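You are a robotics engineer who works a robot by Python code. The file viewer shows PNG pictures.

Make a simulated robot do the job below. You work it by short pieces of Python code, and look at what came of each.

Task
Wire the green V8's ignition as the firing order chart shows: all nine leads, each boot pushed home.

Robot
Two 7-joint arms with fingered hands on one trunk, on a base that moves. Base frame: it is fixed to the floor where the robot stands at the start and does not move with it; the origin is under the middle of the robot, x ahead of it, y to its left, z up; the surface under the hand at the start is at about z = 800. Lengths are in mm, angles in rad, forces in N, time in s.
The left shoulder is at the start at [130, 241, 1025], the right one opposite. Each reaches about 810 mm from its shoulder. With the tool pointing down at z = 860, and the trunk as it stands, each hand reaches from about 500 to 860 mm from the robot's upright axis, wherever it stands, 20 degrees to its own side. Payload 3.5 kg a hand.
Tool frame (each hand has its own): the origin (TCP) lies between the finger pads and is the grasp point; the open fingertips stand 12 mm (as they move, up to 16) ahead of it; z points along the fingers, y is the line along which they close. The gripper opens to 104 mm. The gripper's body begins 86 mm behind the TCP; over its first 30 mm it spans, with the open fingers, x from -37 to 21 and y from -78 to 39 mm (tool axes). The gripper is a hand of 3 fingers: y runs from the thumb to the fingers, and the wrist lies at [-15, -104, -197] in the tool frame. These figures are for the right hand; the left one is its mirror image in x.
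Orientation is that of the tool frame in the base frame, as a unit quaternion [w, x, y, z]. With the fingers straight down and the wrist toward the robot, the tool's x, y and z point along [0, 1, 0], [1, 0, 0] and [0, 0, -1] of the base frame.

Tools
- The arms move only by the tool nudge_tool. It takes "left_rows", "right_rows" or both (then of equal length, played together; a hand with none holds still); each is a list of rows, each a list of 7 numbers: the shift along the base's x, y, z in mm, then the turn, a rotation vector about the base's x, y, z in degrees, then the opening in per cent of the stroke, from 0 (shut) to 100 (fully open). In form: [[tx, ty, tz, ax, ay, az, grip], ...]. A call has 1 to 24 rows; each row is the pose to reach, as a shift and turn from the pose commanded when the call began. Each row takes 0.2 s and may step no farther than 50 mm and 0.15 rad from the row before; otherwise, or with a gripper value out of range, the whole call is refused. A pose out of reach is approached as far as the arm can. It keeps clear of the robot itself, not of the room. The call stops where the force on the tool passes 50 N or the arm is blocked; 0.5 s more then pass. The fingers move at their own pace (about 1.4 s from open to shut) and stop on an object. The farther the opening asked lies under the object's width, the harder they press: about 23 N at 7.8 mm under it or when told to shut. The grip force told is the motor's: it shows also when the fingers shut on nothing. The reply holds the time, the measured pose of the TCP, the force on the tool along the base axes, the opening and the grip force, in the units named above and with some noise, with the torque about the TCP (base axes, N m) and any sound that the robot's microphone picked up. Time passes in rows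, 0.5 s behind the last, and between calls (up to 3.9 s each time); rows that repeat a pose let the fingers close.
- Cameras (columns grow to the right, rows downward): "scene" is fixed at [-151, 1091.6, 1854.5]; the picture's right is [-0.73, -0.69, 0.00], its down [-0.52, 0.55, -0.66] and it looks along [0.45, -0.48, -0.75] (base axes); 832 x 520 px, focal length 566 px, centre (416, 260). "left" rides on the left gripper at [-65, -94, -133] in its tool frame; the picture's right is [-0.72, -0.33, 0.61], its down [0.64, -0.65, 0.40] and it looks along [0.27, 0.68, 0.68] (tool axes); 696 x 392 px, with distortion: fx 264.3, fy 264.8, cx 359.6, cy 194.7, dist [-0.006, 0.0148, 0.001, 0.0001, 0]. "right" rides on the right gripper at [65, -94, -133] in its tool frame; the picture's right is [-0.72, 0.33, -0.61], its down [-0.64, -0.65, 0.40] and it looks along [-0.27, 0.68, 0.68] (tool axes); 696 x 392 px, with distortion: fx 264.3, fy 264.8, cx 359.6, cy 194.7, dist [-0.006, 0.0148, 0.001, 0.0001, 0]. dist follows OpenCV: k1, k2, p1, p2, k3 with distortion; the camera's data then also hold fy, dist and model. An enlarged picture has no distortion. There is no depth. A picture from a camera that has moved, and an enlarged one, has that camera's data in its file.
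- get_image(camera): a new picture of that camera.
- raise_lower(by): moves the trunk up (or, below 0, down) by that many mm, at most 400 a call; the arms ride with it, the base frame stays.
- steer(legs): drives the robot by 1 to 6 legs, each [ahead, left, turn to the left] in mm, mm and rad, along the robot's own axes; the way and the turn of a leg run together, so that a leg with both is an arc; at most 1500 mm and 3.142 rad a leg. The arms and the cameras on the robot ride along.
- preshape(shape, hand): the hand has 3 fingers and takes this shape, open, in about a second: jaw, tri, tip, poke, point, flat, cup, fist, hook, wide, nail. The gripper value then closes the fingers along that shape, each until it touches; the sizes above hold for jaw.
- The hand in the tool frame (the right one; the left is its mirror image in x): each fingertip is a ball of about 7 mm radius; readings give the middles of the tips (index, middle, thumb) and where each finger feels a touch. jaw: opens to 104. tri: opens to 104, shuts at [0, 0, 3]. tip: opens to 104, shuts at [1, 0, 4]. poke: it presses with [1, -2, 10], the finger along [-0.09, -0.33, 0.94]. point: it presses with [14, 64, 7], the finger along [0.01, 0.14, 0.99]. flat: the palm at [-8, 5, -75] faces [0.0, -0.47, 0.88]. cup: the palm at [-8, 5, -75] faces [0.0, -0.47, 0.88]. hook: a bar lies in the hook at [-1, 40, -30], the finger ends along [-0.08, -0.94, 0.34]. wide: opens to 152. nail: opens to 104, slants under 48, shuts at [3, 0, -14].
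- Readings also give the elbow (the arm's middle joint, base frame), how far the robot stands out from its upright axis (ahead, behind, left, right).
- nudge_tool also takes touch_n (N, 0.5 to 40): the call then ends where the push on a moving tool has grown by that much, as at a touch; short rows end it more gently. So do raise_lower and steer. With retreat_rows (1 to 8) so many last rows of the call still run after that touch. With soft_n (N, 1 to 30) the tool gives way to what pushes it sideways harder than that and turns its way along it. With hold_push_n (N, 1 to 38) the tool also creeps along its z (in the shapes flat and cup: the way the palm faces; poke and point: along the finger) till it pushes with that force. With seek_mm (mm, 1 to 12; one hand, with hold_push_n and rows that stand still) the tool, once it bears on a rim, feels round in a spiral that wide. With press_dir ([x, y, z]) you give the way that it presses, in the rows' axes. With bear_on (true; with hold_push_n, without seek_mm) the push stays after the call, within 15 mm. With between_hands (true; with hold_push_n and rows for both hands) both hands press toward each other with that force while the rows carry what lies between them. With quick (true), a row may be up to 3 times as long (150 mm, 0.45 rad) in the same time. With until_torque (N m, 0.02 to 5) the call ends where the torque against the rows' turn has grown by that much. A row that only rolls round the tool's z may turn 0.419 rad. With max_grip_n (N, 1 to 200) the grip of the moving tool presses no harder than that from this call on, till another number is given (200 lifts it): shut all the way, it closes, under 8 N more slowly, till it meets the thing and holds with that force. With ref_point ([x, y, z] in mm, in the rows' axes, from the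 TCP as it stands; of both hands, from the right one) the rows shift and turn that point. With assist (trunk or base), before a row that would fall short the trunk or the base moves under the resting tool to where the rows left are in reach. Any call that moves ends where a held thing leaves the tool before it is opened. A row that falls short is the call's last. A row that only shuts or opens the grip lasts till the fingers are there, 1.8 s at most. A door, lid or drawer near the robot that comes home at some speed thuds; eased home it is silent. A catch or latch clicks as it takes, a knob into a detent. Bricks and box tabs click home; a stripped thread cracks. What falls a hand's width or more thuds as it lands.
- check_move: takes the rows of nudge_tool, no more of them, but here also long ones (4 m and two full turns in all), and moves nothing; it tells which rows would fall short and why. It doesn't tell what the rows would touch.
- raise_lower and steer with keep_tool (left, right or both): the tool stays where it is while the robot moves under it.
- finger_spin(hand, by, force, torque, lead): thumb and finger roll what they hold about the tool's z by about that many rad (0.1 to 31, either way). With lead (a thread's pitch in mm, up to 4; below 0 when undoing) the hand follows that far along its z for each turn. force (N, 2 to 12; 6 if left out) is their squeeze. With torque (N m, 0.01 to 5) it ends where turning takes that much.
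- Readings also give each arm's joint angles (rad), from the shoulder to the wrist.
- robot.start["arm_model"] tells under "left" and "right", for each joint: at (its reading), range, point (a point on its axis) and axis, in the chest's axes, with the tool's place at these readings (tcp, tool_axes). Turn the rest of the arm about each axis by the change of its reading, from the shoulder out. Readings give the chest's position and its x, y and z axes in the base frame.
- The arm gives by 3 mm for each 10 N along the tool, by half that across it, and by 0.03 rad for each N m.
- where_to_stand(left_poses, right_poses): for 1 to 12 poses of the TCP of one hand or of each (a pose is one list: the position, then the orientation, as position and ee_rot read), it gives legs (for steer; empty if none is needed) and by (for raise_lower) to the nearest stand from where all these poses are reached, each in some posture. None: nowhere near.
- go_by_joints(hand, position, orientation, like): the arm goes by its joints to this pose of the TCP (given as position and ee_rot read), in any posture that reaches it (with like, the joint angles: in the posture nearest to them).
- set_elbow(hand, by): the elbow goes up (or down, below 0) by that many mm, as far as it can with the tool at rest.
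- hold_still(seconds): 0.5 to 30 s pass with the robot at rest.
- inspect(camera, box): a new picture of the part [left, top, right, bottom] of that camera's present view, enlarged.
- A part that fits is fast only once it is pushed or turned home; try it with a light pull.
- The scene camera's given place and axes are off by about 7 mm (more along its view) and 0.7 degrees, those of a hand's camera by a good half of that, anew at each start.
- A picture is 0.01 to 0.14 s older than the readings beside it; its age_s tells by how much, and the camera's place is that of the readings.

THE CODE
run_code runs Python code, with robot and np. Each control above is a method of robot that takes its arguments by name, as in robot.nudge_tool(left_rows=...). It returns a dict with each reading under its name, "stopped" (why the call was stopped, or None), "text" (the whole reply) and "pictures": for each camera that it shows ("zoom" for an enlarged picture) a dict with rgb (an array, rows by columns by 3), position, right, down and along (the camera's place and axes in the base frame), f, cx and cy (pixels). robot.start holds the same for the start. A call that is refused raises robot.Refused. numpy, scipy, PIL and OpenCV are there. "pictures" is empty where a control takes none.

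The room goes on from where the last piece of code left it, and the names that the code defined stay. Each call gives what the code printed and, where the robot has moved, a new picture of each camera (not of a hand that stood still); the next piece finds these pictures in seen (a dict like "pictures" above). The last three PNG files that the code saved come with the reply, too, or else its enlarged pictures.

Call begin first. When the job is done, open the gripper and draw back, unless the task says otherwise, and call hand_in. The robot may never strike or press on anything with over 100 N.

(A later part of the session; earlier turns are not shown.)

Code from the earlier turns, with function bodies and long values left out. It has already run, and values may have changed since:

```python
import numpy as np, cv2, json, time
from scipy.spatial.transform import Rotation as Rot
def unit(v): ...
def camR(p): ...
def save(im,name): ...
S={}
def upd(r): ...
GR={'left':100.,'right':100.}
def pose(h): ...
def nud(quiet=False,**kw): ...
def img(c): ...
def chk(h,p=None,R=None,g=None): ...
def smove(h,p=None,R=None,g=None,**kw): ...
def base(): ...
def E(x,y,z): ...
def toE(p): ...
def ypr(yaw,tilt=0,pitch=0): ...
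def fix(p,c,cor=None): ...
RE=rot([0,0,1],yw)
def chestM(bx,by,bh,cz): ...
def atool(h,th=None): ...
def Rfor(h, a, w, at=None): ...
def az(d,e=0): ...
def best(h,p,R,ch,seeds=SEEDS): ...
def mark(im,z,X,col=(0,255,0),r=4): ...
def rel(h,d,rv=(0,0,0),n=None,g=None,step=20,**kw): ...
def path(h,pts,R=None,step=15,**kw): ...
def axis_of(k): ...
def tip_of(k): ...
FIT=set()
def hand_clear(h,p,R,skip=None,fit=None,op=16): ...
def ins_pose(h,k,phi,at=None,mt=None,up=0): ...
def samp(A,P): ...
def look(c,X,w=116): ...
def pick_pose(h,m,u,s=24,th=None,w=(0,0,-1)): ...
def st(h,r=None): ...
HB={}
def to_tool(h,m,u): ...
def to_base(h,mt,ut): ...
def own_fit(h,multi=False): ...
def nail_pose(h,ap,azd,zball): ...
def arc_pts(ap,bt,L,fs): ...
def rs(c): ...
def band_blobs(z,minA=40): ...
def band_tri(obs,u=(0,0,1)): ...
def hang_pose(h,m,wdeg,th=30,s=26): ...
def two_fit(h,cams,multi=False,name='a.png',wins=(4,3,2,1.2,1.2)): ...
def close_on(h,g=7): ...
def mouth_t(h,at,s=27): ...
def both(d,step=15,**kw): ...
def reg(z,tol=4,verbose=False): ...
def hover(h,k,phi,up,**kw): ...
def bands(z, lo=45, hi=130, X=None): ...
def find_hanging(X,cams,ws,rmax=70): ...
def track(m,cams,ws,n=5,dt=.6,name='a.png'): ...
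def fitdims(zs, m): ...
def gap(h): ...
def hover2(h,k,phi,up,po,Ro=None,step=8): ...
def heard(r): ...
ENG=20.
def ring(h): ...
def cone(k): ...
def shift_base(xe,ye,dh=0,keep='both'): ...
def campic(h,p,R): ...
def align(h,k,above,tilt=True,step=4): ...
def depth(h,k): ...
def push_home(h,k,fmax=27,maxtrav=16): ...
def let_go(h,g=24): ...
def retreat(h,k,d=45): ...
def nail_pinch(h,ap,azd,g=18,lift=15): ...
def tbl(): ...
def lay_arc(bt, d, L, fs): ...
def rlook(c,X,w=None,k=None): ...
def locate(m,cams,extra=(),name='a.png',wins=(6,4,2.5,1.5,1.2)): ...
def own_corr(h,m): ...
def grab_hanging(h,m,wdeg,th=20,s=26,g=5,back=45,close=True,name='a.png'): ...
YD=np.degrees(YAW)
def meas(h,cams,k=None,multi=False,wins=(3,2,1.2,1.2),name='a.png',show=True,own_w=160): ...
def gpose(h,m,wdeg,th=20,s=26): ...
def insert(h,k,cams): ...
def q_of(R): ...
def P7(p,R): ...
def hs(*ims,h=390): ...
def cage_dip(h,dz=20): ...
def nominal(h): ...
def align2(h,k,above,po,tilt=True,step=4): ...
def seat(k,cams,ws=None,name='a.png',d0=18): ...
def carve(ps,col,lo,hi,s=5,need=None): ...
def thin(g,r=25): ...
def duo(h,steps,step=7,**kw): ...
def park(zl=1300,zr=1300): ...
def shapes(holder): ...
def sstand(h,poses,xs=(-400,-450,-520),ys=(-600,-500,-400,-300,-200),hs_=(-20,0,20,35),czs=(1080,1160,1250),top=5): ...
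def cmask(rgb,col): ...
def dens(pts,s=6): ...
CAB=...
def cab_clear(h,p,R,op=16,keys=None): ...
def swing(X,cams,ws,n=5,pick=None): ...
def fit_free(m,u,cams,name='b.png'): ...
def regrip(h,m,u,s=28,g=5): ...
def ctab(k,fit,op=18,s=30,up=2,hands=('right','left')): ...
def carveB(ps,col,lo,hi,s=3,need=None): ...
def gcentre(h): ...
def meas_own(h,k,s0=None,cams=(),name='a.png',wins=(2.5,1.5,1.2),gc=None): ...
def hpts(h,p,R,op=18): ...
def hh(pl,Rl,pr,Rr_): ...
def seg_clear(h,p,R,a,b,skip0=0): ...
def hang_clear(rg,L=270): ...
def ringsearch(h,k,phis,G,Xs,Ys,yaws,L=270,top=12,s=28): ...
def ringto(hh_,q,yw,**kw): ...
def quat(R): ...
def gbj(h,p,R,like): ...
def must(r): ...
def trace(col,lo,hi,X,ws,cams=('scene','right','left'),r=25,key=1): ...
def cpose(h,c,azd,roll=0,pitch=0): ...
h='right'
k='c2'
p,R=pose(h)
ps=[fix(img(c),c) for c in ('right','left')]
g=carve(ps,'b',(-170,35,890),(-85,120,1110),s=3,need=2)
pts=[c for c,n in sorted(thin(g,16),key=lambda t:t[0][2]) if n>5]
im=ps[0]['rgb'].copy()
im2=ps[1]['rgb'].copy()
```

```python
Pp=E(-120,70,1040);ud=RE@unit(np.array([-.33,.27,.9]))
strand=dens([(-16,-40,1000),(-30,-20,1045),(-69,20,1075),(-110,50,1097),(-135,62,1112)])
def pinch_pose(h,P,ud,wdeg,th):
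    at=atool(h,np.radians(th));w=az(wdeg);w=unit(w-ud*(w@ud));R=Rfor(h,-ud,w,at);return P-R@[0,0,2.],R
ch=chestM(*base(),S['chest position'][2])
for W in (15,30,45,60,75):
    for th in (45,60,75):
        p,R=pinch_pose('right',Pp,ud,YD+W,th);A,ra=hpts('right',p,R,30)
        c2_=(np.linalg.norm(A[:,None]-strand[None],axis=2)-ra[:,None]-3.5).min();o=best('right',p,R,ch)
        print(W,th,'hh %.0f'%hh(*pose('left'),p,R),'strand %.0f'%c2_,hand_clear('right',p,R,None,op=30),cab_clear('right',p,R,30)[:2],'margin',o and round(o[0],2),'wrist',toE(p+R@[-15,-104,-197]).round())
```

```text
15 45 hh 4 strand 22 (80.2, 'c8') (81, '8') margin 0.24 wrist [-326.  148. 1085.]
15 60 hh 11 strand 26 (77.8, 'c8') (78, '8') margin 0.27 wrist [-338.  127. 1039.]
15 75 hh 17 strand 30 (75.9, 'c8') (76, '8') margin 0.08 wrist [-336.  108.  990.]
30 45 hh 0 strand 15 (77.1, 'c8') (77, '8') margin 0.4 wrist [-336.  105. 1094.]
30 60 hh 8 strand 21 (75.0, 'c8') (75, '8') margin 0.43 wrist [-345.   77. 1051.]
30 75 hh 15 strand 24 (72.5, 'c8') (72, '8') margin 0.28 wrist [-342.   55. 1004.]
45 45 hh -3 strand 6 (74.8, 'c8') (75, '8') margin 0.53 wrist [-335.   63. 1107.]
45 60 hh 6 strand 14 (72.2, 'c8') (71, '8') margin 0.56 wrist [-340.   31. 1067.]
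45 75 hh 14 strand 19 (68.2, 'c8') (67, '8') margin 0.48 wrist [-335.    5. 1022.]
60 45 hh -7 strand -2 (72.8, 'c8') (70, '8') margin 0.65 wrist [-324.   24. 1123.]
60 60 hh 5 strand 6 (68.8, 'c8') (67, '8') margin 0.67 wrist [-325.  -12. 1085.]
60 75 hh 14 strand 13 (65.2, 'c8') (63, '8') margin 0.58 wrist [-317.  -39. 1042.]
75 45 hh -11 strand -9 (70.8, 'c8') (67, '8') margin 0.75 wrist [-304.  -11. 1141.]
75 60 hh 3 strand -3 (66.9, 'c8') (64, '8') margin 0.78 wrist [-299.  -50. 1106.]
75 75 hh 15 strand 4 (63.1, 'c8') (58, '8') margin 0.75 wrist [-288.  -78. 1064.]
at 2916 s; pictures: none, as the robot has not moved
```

```python
Pp=E(-116,66,1028);p,R=pinch_pose('right',Pp,ud,YD+45,68)
must(smove('right',p-R[:,2]*110,R,g=32,step=20,quiet=True))
must(smove('right',p-R[:,2]*38,R,step=10,touch_n=2,quiet=True))
upd(robot.hold_still(seconds=1))
def strand_at(P,cams,ws,col='b',half=22,zh=8):
    ps=[look(c,P,w) for c,w in zip(cams,ws)];q=toE(P)
    g=carve(ps,col,(q[0]-half,q[1]-half,q[2]-zh),(q[0]+half,q[1]+half,q[2]+zh),s=1.5,need=len(cams))
    return g,ps
g,ps=strand_at(Pp,['right','left'],[200,200]);print(len(g),g.mean(0).round(1),g.std(0).round(1))
ims=[]
for z in ps:
    im=z['rgb'].copy();mark(im,z,Pp,(0,255,255),4);mark(im,z,E(*g.mean(0)),(0,255,0),4);ims.append(im)
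save(np.hstack(ims),'a.png')
```

```text
1171 [-117.8   66.  1029.2] [9.6 4.3 5. ]
at 2922 s; pictures: scene, right, a.png
```

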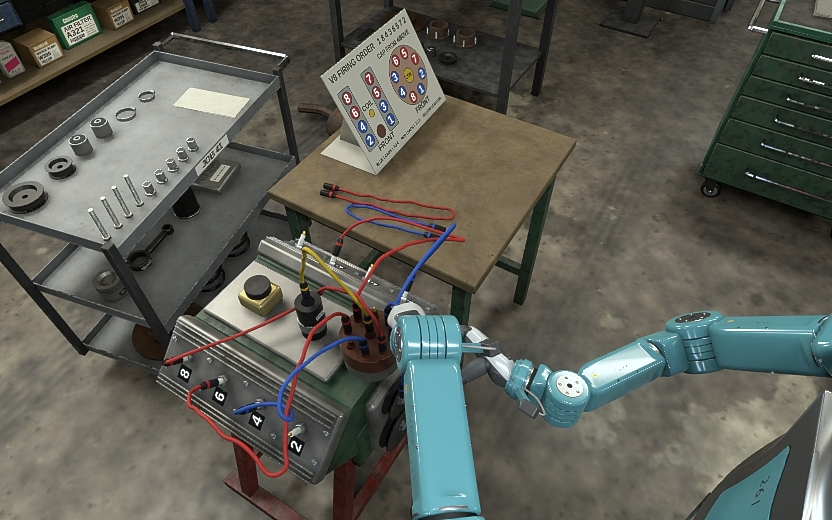

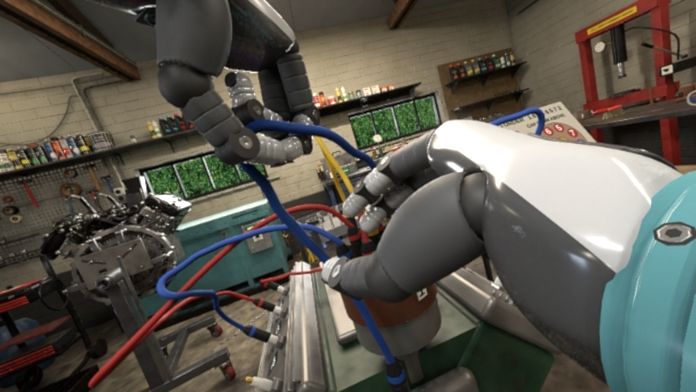

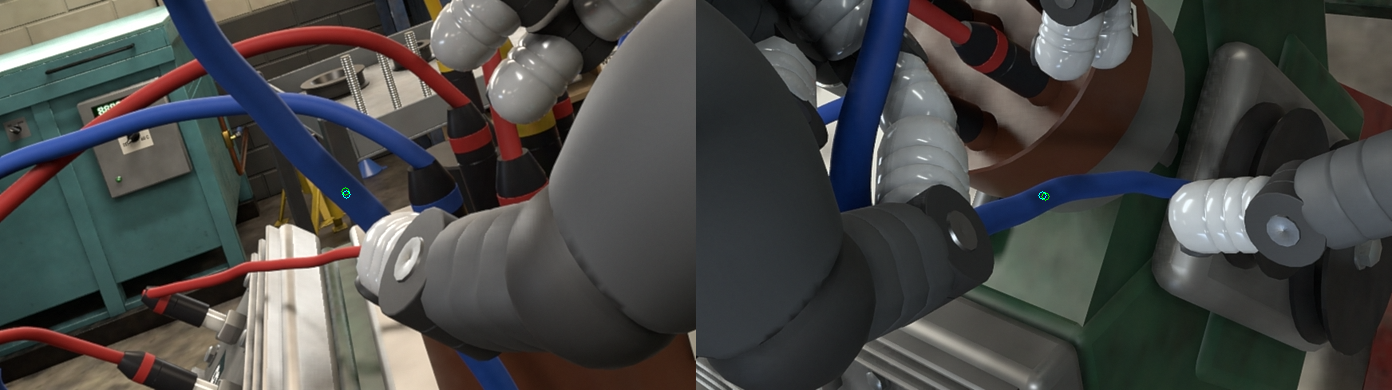

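```python
def cab_depth(z,P,col='b',rad=16):
    m=cmask(z['rgb'],col).astype(np.uint8);dt=cv2.distanceTransform(m,cv2.DIST_L2,5)
    Xc=(P-np.array(z['position']))@camR(z);u=z['f']*Xc[0]/Xc[2]+z['cx'];v=z['f']*Xc[1]/Xc[2]+z['cy']
    w=dt[int(v)-rad:int(v)+rad,int(u)-rad:int(u)+rad];return float(w.max()),float(Xc[2]),float(2*w.max()*Xc[2]/z['f'])
for z in ps: print(cab_depth(z,Pp))
z=look('right',E(-19,51,1018),200);print('lead 4 as a yardstick',cab_depth(z,E(-19,51,1018)))
z=look('left',E(-31,-70,1054),100);print('lead 1',cab_depth(z,E(-31,-70,1054),rad=50))
```

```text
(15.39999771118164, 198.8723231169471, 6.66369303920444)
(13.78449821472168, 239.31034384977215, 7.227019405327233)
lead 4 as a yardstick (9.787599563598633, 297.3533895172525, 6.381003958503912)
lead 1 (20.9844970703125, 312.3343393941989, 7.143519378719953)
at 2922 s; pictures: 3544_zoom.png, 3546_zoom.png
```

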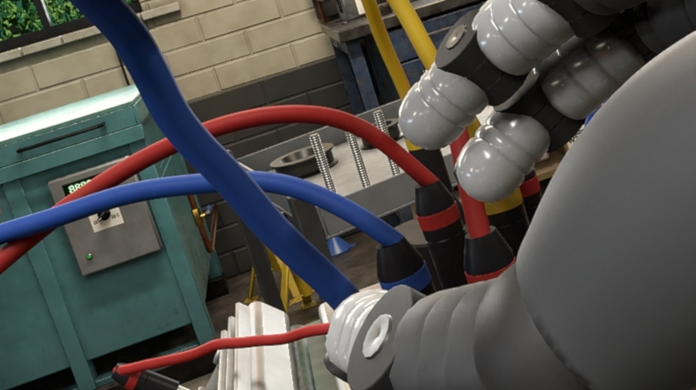

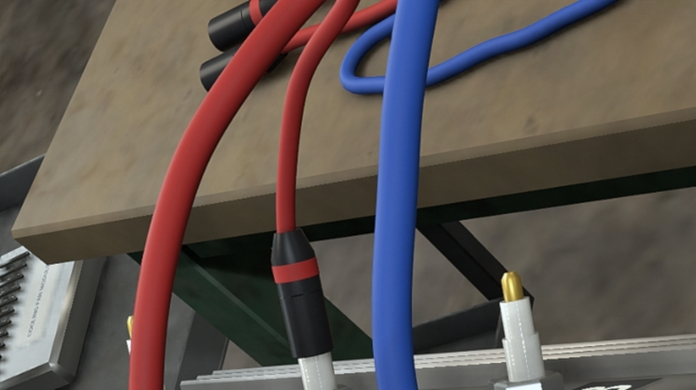

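```python
old=ps
must(smove('right',p+R[:,2]*1,R,step=6,touch_n=2,quiet=True))
upd(robot.hold_still(seconds=.7))
zn=look('right',Pp,200);q=toE(Pp+ud*14)
g=carve([old[0],old[1],zn],'b',(q[0]-22,q[1]-22,q[2]-6),(q[0]+22,q[1]+22,q[2]+6),s=1.5,need=3);print(len(g),g.mean(0).round(1),g.std(0).round(1))
pc,Rc=pose('right');print('in tool',((E(*g.mean(0))-pc)@Rc).round(1),'expected',((E(*q)-pc)@Rc).round(1))
im=zn['rgb'].copy();mark(im,zn,Pp,(0,255,255),4);save(np.hstack([im,look('left',Pp,200)['rgb']]),'a.png')
```

```text
768 [-123.2   69.3 1040.2] [8.6 4.5 3.8]
in tool [14.2 -1.5 -4.1] expected [14.7 -0.  -2. ]
at 2925 s; pictures: scene, right, a.png
```

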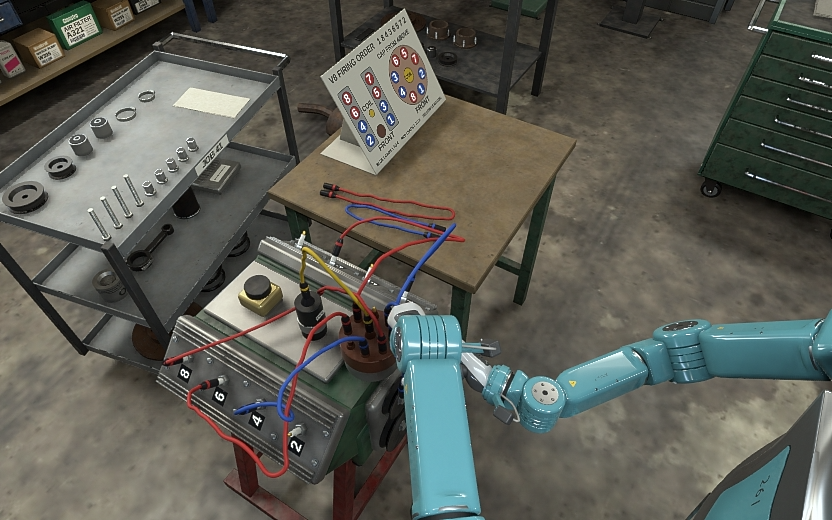

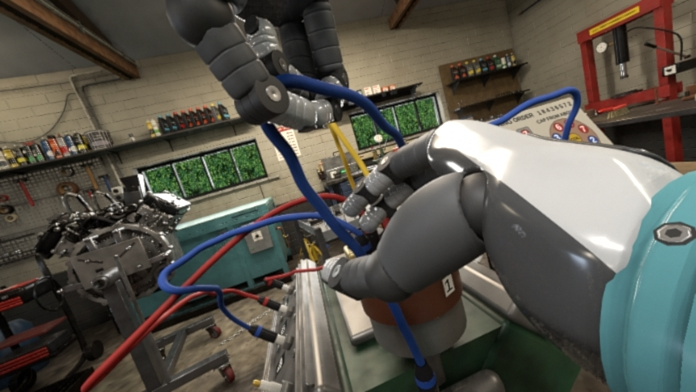

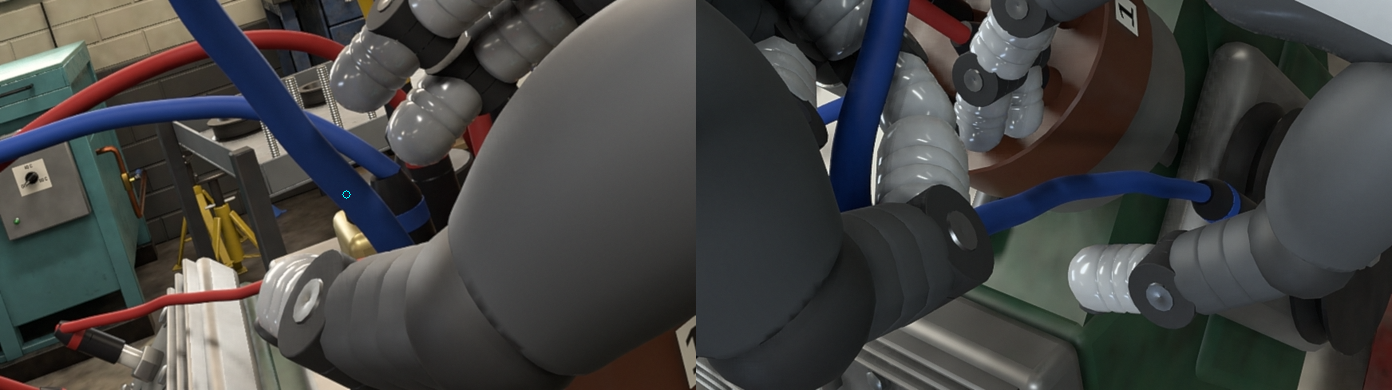

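```python
r=nud(**{'right_rows':[[0,0,0,0,0,0,g_] for g_ in (24,16,10,5,0,0,0)]},max_grip_n=14);st('right',r)
save(np.hstack([look('right',Pp,170)['rgb'],look('left',Pp,170)['rgb']]),'a.png')
```

```text
stop=None | r p=[187.8, 756.0, 1027.4] F=[0.1, 0.0, -0.4] w=8.6 g=14.4 || right joints allow a turn about the tool's z of: [2.618, -3.665]
 tips [[8.0, 9.0, 2.6], [-9.1, 9.4, 3.1], [0.0, -9.1, 2.5]] touch None
at 2929 s; pictures: scene, right, a.png
```

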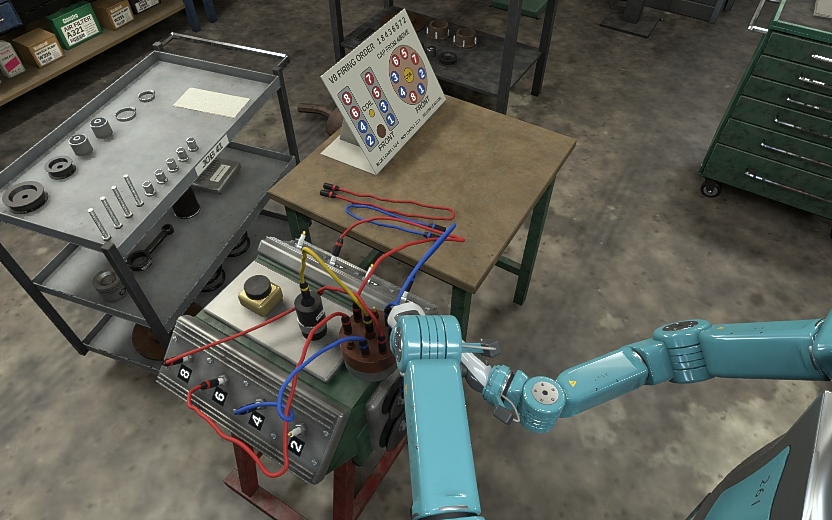

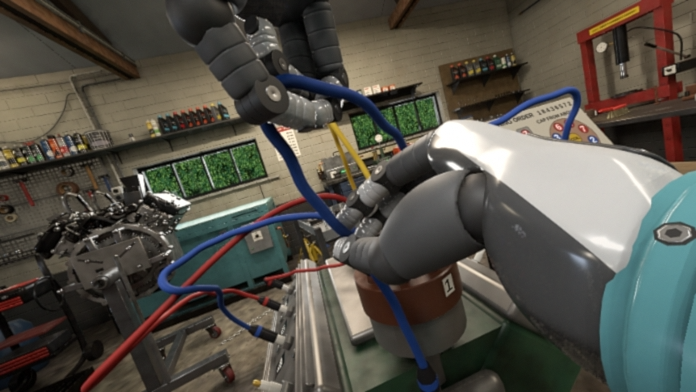

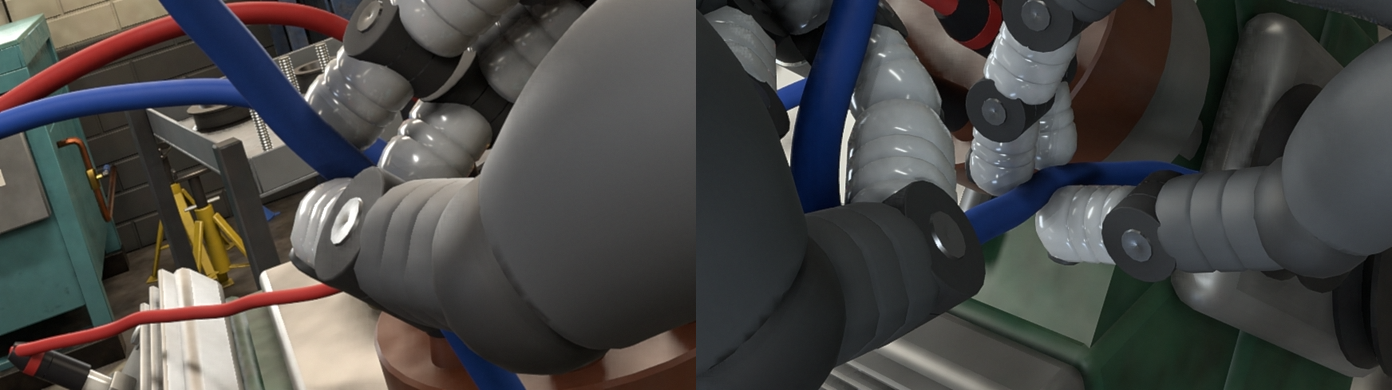

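```python
nud(quiet=True,left_rows=[[0,0,0,0,0,0,g] for g in (20,40,60,70,70,70)],max_grip_n=200)
must(rel('left',RE@np.array([0,10,80]),step=10,touch_n=3,quiet=True))
must(smove('left',E(-170,230,1200),None,step=20,quiet=True))
upd(robot.preshape(shape='tri',hand='left'));GR['left']=100
nud(quiet=True,left_rows=[[0,0,0,0,0,0,36]]*4,max_grip_n=200)
print(S['right_grip_width'],S['right_grip_force'],S['right_contact_force'])
save(hs(look('left',E(-100,40,1000),260)['rgb'],img('right')['rgb']),'a.png')
```

```text
8.7 14.0 [0.3, 0.9, -0.1]
at 2941 s; pictures: scene, left, a.png
```

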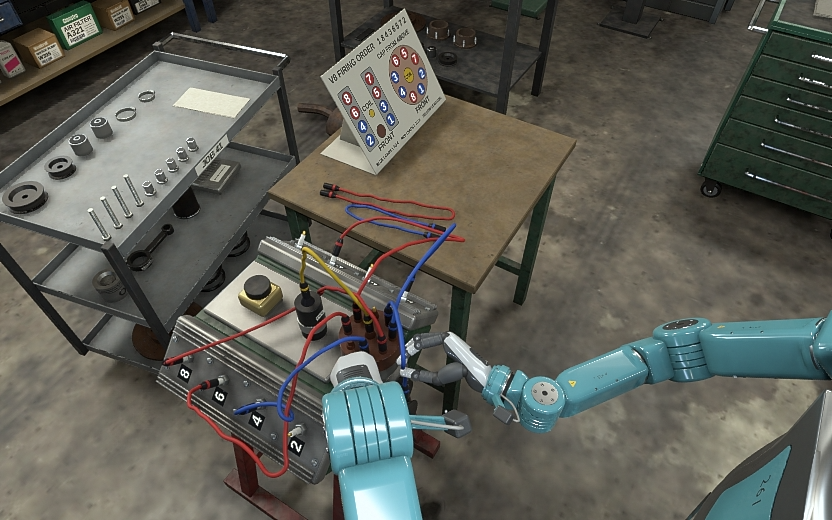

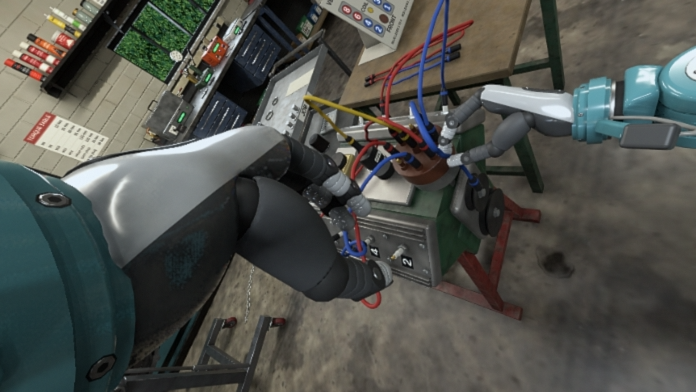

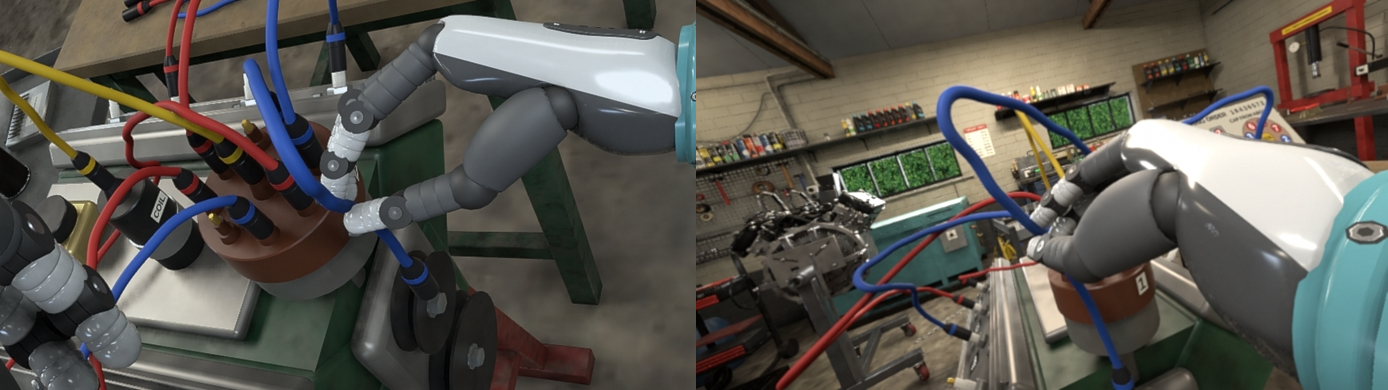

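```python
ch=chestM(*base(),S['chest position'][2])
for P_ in ((-170,90,1075),(-160,110,1060)):
  for W in (75,90,105):
    for th in (60,75):
        p,R=pinch_pose('right',E(*P_),np.array([0,0,1.]),YD+W,th);pl,Rl=gpose('left',E(P_[0],P_[1],P_[2]-185),YD-88,20,26)
        o=best('right',p,R,ch);ol=best('left',pl,Rl,ch)
        print(P_,W,th,'hh %.0f'%hh(pl,Rl,p,R),cab_clear('right',p,R,10)[:2],cab_clear('left',pl,Rl,37)[:2],hand_clear('left',pl,Rl,None,op=37),o and round(o[0],2),ol and round(ol[0],2))
```

```text
(-170, 90, 1075) 75 60 hh 19 (115, '8') (118, '8') (90.5, 'pulley') 0.73 0.76
(-170, 90, 1075) 75 75 hh 15 (110, '8') (118, '8') (90.5, 'pulley') 0.76 0.76
(-170, 90, 1075) 90 60 hh 29 (108, '8') (118, '8') (90.5, 'pulley') 0.9 0.76
(-170, 90, 1075) 90 75 hh 29 (103, '8') (118, '8') (90.5, 'pulley') 0.96 0.76
(-170, 90, 1075) 105 60 hh 32 (104, '8') (118, '8') (90.5, 'pulley') 0.82 0.76
(-170, 90, 1075) 105 75 hh 29 (89, '1') (118, '8') (90.5, 'pulley') 0.71 0.76
(-160, 110, 1060) 75 60 hh 19 (106, '8') (129, '4') (79.5, 'pulley') 0.77 0.79
(-160, 110, 1060) 75 75 hh 15 (101, '8') (129, '4') (79.5, 'pulley') 0.73 0.79
(-160, 110, 1060) 90 60 hh 29 (101, '4') (129, '4') (79.5, 'pulley') 0.86 0.79
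(-160, 110, 1060) 90 75 hh 29 (93, '8') (129, '4') (79.5, 'pulley') 0.9 0.79
(-160, 110, 1060) 105 60 hh 32 (93, '8') (129, '4') (79.5, 'pulley') 0.74 0.79
(-160, 110, 1060) 105 75 hh 29 (79, '8') (129, '4') (79.5, 'pulley') 0.63 0.79
at 2941 s; pictures: none, as the robot has not moved
```

```python
p,R=pinch_pose('right',E(-165,95,1070),np.array([0,0,1.]),YD+90,65)
must(smove('right',p,R,step=7,astep=3,touch_n=3,quiet=True));print(S['right_grip_width'])
pl,Rl=gpose('left',E(-165,85,885),YD-88,20,26)
must(smove('left',E(-175,240,1050),Rl,step=20,quiet=True))
must(smove('left',pl-az(YD-88)*115+[0,0,25],Rl,step=20,quiet=True))
upd(robot.hold_still(seconds=12))
X=E(-160,80,915)
zs,out=find_hanging(X,['left','right'],[240,200],rmax=70)
for m,e in out: print(toE(m).round(1),round(e,2))
save(hs(*[z['rgb'] for z in zs]),'a.png')
```

```text
8.7
[-168.    82.9  895.4] 1.22
at 2961 s; pictures: scene, right, left, a.png
```

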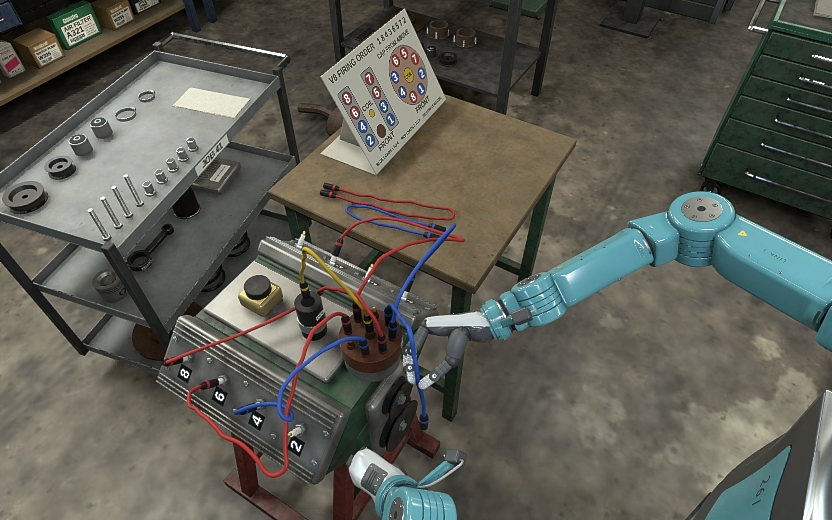

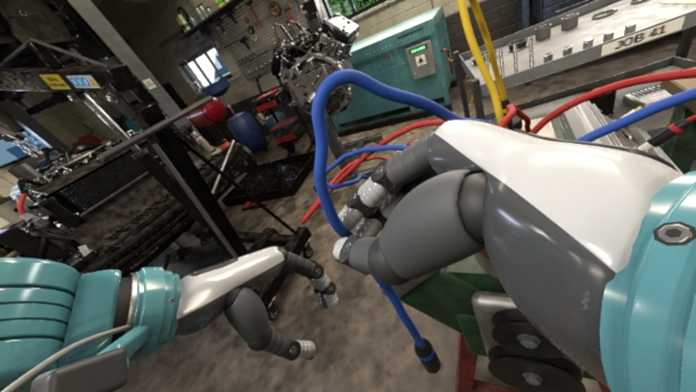

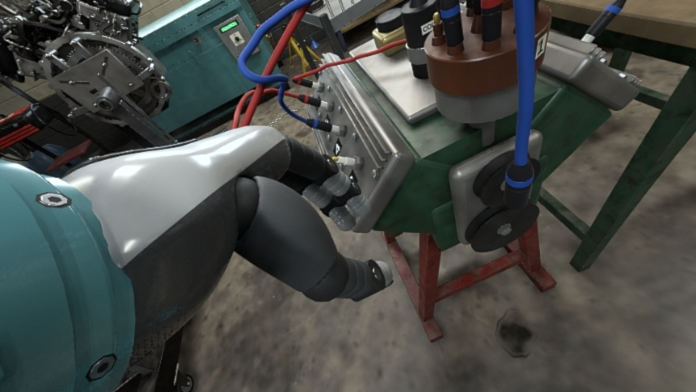

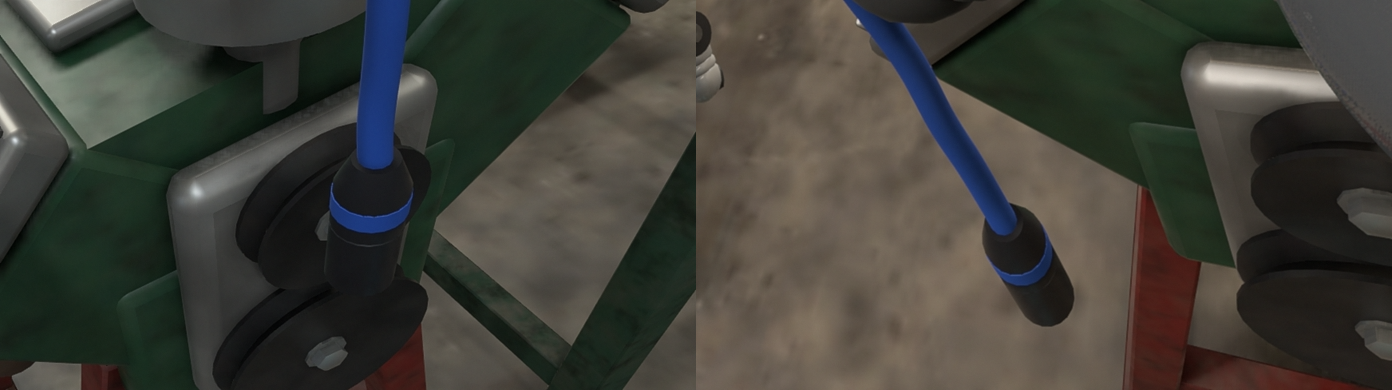

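```python
c,sp=swing(out[0][0],['left','right'],[150,130],n=3)
m,zs=locate(c,['left','right','scene'],name='b.png')
h='left';k='p2'
pl,Rl=gpose('left',m,YD-88,24,26);print('hh',hh(pl,Rl,*pose('right')))
if sp<=5 and np.linalg.norm(m-c)<5:
    r=grab_hanging(h,m,YD-88,th=24,s=26)
```

```text
[-168.    82.9  895.3]
   [-168.    83.   895.3]
   [-168.    82.9  895.3]
centre [-168.    82.9  895.3] span [0.1 0.  0. ]
boot [-167.9   82.   892.7] [0.01, -0.0, 1.0] [(73, 80), (43, 50), (83, 93)] [None, None, None]
hh 25.74123863070175
own view [0.4 1.8 0.1] [(75, 86)]
stop=None | l p=[135.1, 767.2, 920.6] F=[-0.2, 0.6, -0.1] w=37.3 g=0.1 || left joints allow a turn about the tool's z of: [0.524, -1.047]
stop=None | l p=[134.9, 767.0, 920.7] F=[-0.4, -0.5, 0.2] w=13.4 g=23.1 || left joints allow a turn about the tool's z of: [0.524, -1.047]
 tips [[-7.8, 13.9, 3.2], [9.9, 11.6, 2.4], [0.0, -9.4, 0.5]] touch [[-6.6, 9.9, 3.1], [4.7, 9.3, 8.0], [0.4, -4.8, 2.4]]
at 2971 s; pictures: scene, left, b.png, a.png
```

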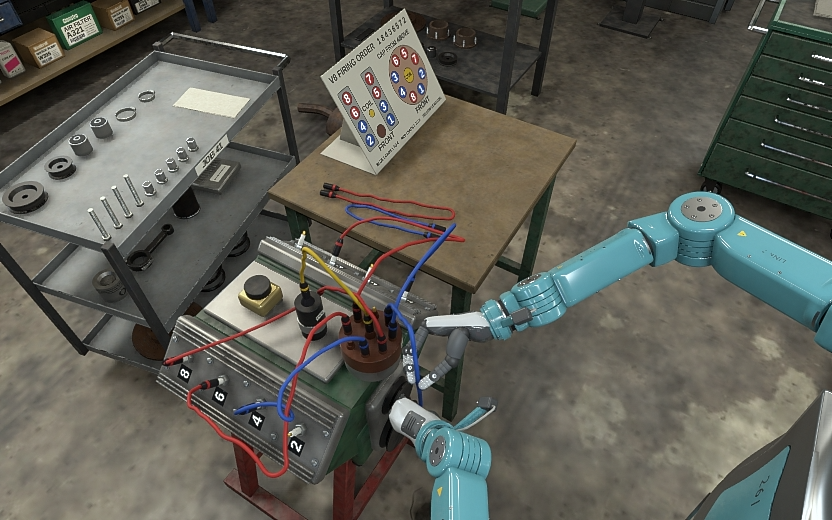

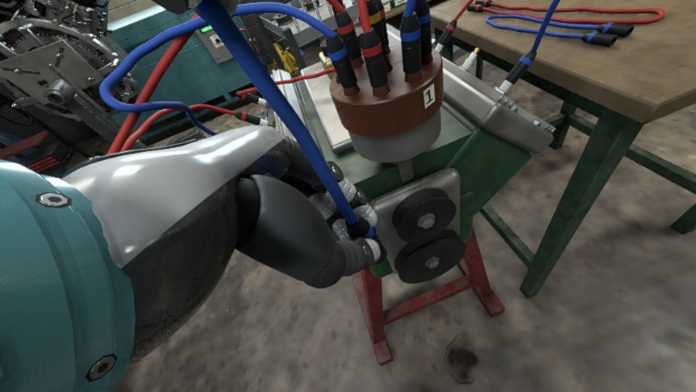

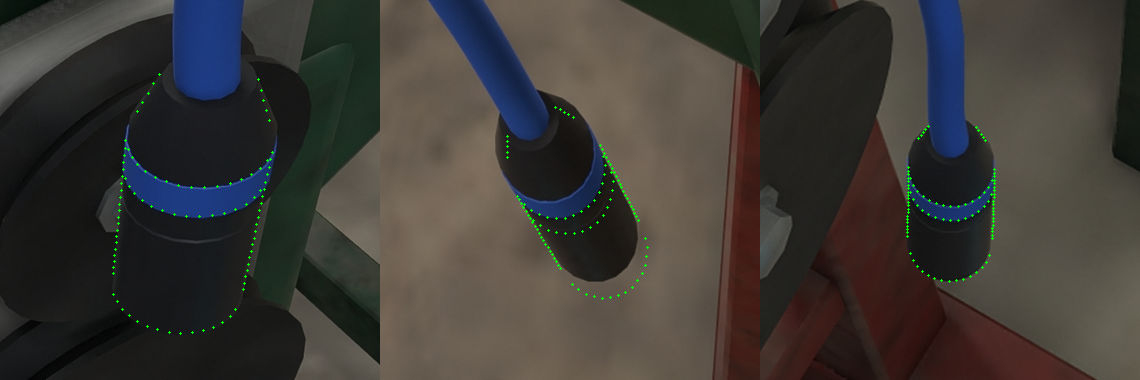

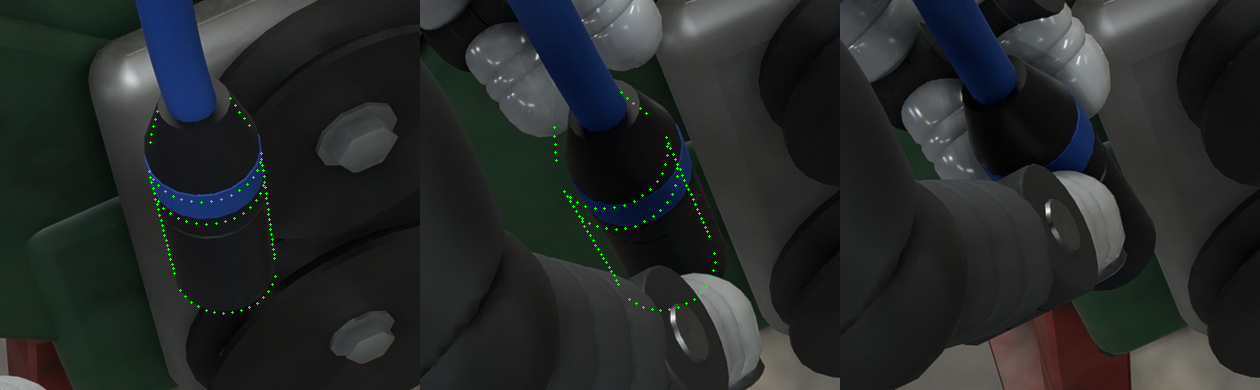

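```python
nud(quiet=True,right_rows=[[0,0,0,0,0,0,g] for g in (10,25,40,45,45)],max_grip_n=200)
must(rel('right',RE@np.array([-20,-80,20]),step=10,touch_n=3,quiet=True))
must(smove('right',E(-200,-110,1180),ypr(45),step=20,quiet=True))
zs=meas(h,['left','right','scene'],None,multi=True)
mt,ut=HB[h]
print([toE(c).round().astype(int).tolist() for c in CAB['4'][::6]]);print([toE(c).round().astype(int).tolist() for c in CAB['6'][::8]])
for phi in (-130,-115,-100,-90,-80,-65):
    p,R=ins_pose(h,k,phi,-ut,mt,2);print(phi,'y',(R[:,1]@RE).round(2),'wrist',toE(p+R@[15,-104,-197]).round(),hand_clear(h,p,R,k),cab_clear(h,p,R),cab_clear(h,*ins_pose(h,k,phi,-ut,mt,35)))
```

```text
in hand: mouth [ 3.8 -0.6 25. ] s26 [-4.6  2.1  0.5] a [0.33, -0.1, 0.94] [(55, 69), (52, 72), (1, 2)] [None, (1, [-2.5, 3.0]), None] w 11.5 g 19.4
[[-16, 40, 1000], [-9, 71, 1028], [1, 107, 1035], [14, 142, 1035], [19, 178, 1032], [18, 215, 1025], [10, 220, 995], [42, 217, 976], [77, 222, 962], [103, 235, 938], [127, 239, 907], [144, 232, 868]]
[[40, 16, 1000], [36, 50, 1038], [30, 100, 1050], [24, 147, 1038], [12, 192, 1023], [-8, 236, 1005], [-19, 280, 978], [22, 292, 964], [75, 286, 962], [125, 281, 953], [172, 276, 937], [212, 266, 911], [240, 241, 877]]
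-130 y [ 0.6 -0.5  0.7] wrist [ 45. 442. 869.] (37.6, 'cover1') (22, '4', [18, 40, -56]) (10, '6', [-12, 30, -82])
-115 y [ 0.7 -0.4  0.5] wrist [  7. 438. 873.] (36.0, 'p4') (30, '4', [18, 41, -45]) (17, '6', [-12, 30, -82])
-100 y [ 0.9 -0.2  0.4] wrist [-29. 428. 883.] (37.6, 'cover1') (37, '4', [19, 43, -33]) (24, '6', [-12, 30, -76])
-90 y [ 0.9 -0.1  0.3] wrist [-51. 417. 894.] (37.6, 'cover1') (39, '6', [-65, -94, -140]) (28, '6', [-12, 30, -76])
-80 y [ 1.  -0.   0.1] wrist [-69. 404. 907.] (37.6, 'cover1') (31, '6', [-65, -94, -140]) (32, '6', [-12, 30, -76])
-65 y [ 1.   0.2 -0. ] wrist [-90. 381. 930.] (37.6, 'cover1') (17, '6', [-65, -94, -140]) (33, '6', [-65, -94, -140])
at 2980 s; pictures: scene, right, a.png
```

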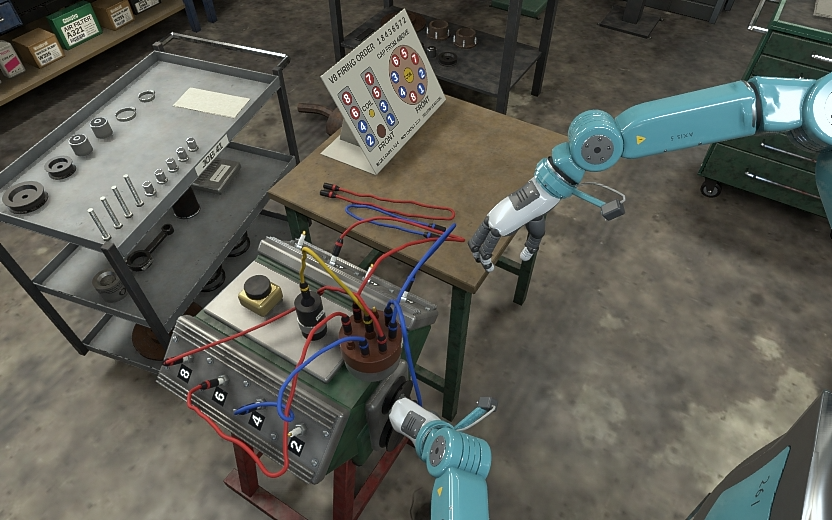

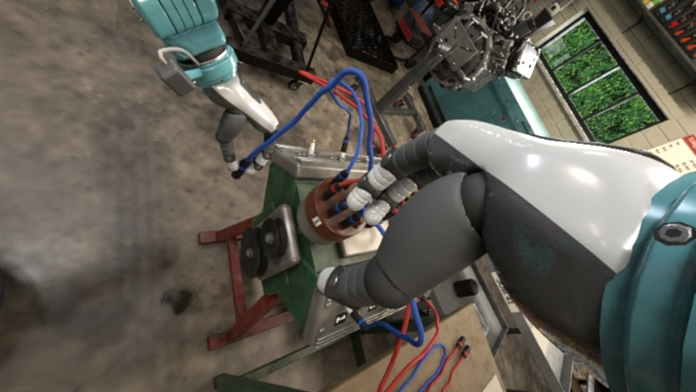

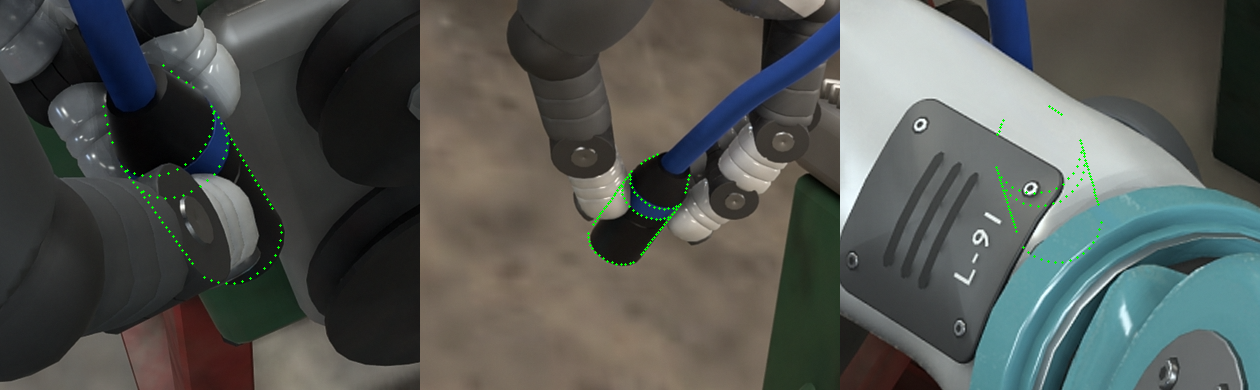

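```python
p,R=ins_pose(h,k,-82,-ut,mt,22+ENG);print(toE(p))
p0,R0=pose(h)
Rm=Rot.from_rotvec(Rot.from_matrix(R@R0.T).as_rotvec()*.75).as_matrix()@R0
must(path(h,[E(-150,170,915),E(-100,240,895)],R=Rm,step=8,touch_n=3,quiet=True))
print(toE(pose(h)[0]),S['left_contact_force'],S['left_grip_width'])
shift_base(-610,140,-15,keep='left');print(toE(pose('right')[0]),np.round(S['left_joint angles'],2))
print(chk(h,p,R)[1][:150]);print(chk('right',E(-50,40,1220),ypr(45))[1][:150])
```

```text
[ 43.2 247.8 880. ]
[-99.3 238.3 894.6] [0.9, 0.8, 0.2] 12.0
stop=None | l p=[168.3, 928.8, 895.9] F=[-0.2, 0.6, -0.1] w=12.5 g=21.6 | r p=[228.6, 515.2, 1178.7] F=[0.4, -0.2, -0.2] w=46.2 g=0.0
base E [-614.6  144.4] -15.6
[-130.7 -180.8 1178.7] [ 0.8  1.2 -1.4  1.8  2.   0.3  0.2]
every row is in reach
left fingertips at the last pose, as now bent (base frame): [[317.0, 967.0, 888.0], [318.0, 975.0, 873.0], [296.0, 968.0, 877.0]
every row is in reach
right fingertips at the last pose, as now bent (base frame): [[268.0, 779.0, 1217.0], [283.0, 770.0, 1217.0], [243.0, 722.0, 121
at 2993 s; pictures: scene, right, left
```

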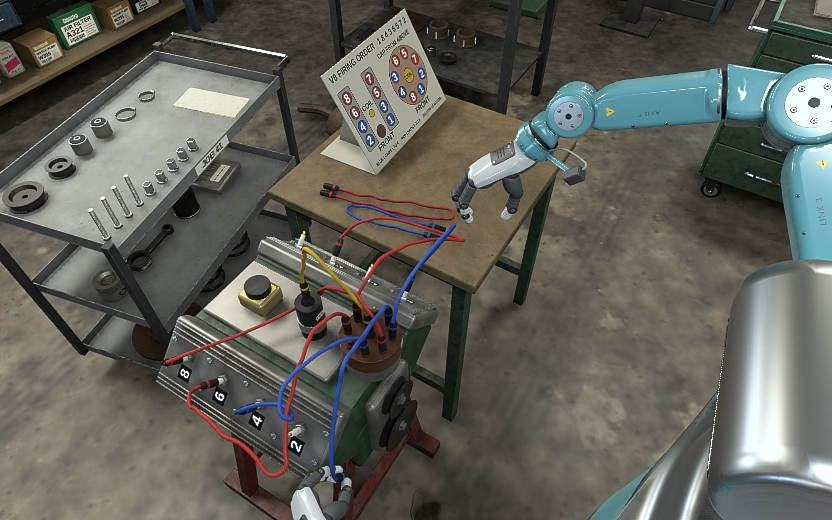

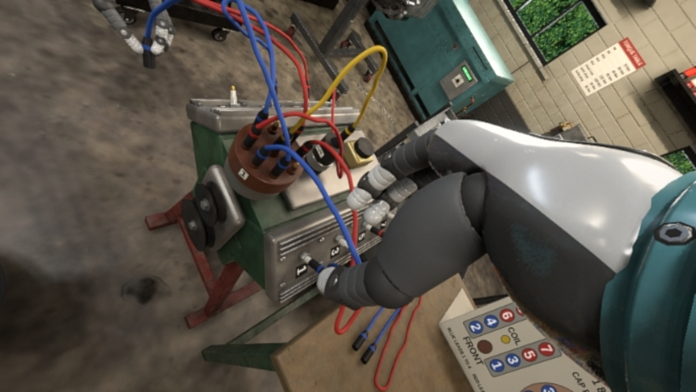

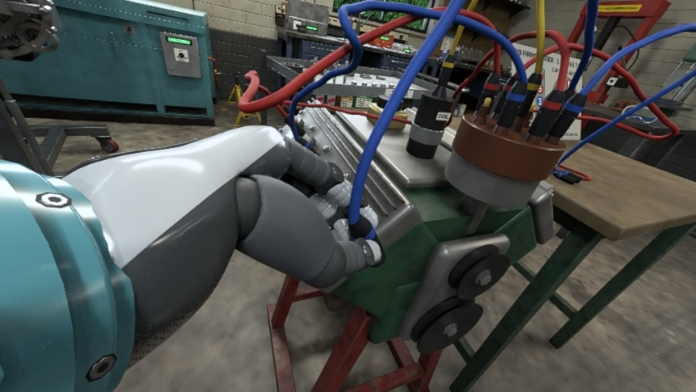

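```python
must(path('right',[E(-125,-150,1260),E(-90,20,1260)],R=ypr(45),step=25,quiet=True))
must(smove(h,p-RE@[100,0,0],R,step=7,astep=3,touch_n=3,quiet=True))
must(smove(h,p,R,step=7,touch_n=3))
upd(robot.hold_still(seconds=.6))
zs=meas(h,['left','right','scene'],k,multi=True,wins=(4,2.5,1.5,1.2))
```

```text
stop=None | l p=[304.7, 972.4, 879.3] F=[-1.1, 0.0, 0.6] w=11.8 g=19.3 || left joints allow a turn about the tool's z of: [0.349, -0.873]
 in hand: mouth [ 6.4 -0.6 25.3] s26 [-3.4  3.   1.5] a [0.38, -0.14, 0.92] [(59, 65), (47, 72), (41, 53)] [(1, [0.3, 0.7]), None, (1, [0.1, 0.1])] w 12.1 g 21.2
 to p2 : above tip 21.1 lateral(E) [-0.2  2.8 -2.8] tilt 4.1
at 3003 s; pictures: scene, right, left, a.png
```

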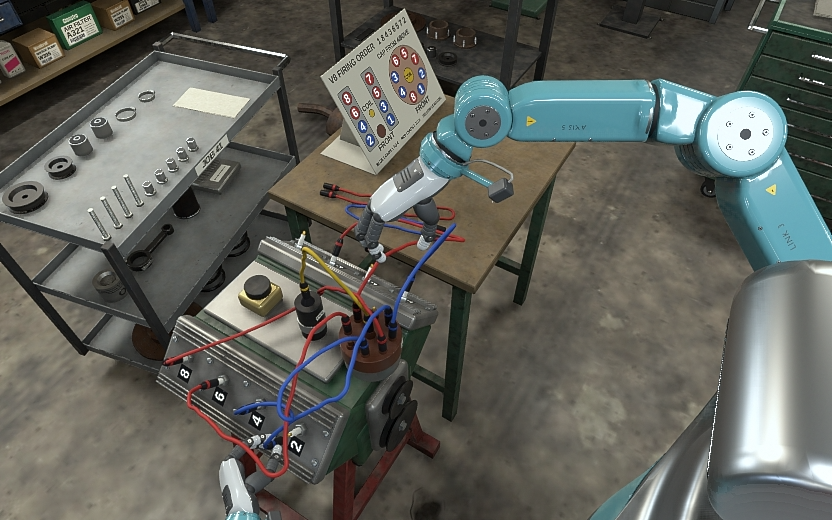

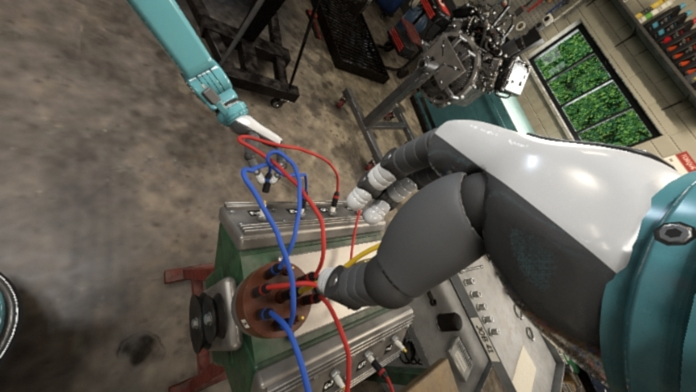

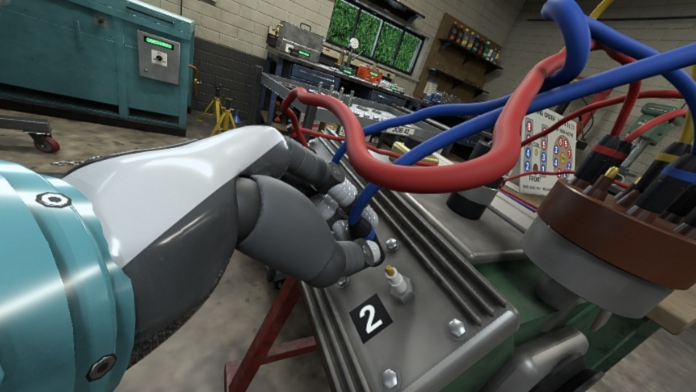

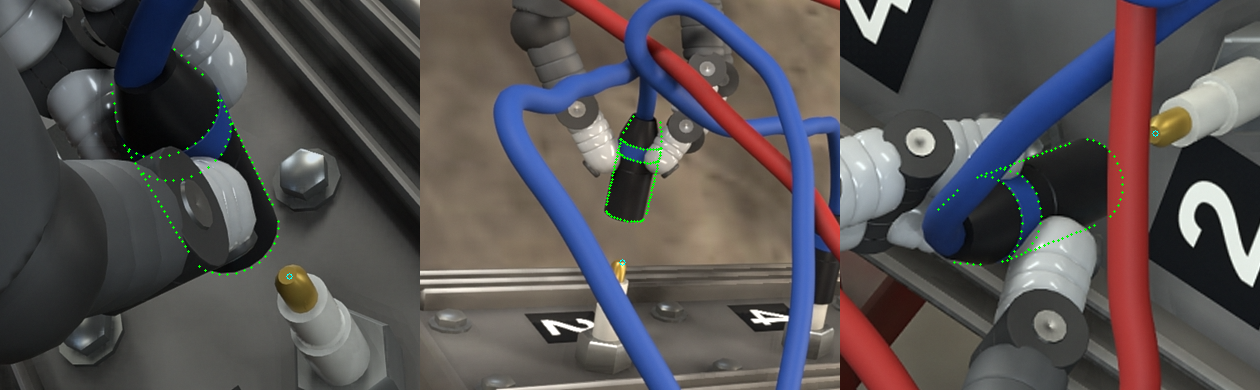

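```python
align(h,k,6)
zs=meas(h,['left','right','scene'],k,multi=False,wins=(3,2,1.5,1.2),name='b.png')
m,u=to_base(h,*HB[h]);a=axis_of(k);d=m-tip_of(k);lat=np.linalg.norm(d-a*(d@a));tl=np.degrees(np.arccos(-u@a))
if lat<3 and tl<6:
    align(h,k,4,tilt=tl>3);ok=insert(h,k,['left','right','scene'])
```

```text
in hand: mouth [ 6.9 -0.5 24.5] s26 [-3.3  3.2  0.9] a [0.39, -0.14, 0.91] [(54, 61), (45, 50), (22, 48)] [None, None, None] w 12.0 g 20.1
 to p2 : above tip 6.1 lateral(E) [-0.2  0.3 -0.3] tilt 1.0
stop=stopped in row 10 (left hand): the force on the tool changed by as much as was asked; the commanded pose now lies on the row's line, as far along as the tool got | l p=[310.6, 948.6, 858.9] F=[-0.6, -0.2, 0.2] w=12.2 g=21.0 || left joints allow a turn about the tool's z of: [0.175, -1.047] / stopped in row 10 (left hand): the force on the tool changed by as much as was asked; the commanded pose now lies on the row's line, as far along as the tool got
first stop at depth 9.6 True
  depth~9.8 F=4.6 side=2.1 w=12.0 g=22 
  depth~12.4 F=3.9 side=3.1 w=12.5 g=21 
  depth~13.8 F=6.6 side=2.1 w=12.2 g=22 
  depth~14.8 F=10.1 side=4.0 w=12.1 g=22 
  depth~15.3 F=13.3 side=2.8 w=12.1 g=22 
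  depth~15.4 F=15.8 side=3.8 w=12.2 g=22 
  depth~19.9 F=11.3 side=3.8 w=12.2 g=22 ['heard: snap']
  depth~20.3 F=16.3 side=3.1 w=12.2 g=22 
  snapped True F after easing [-3.3, 6.4, 4.1]
at 3015 s; pictures: scene, left, b.png, a.png
```

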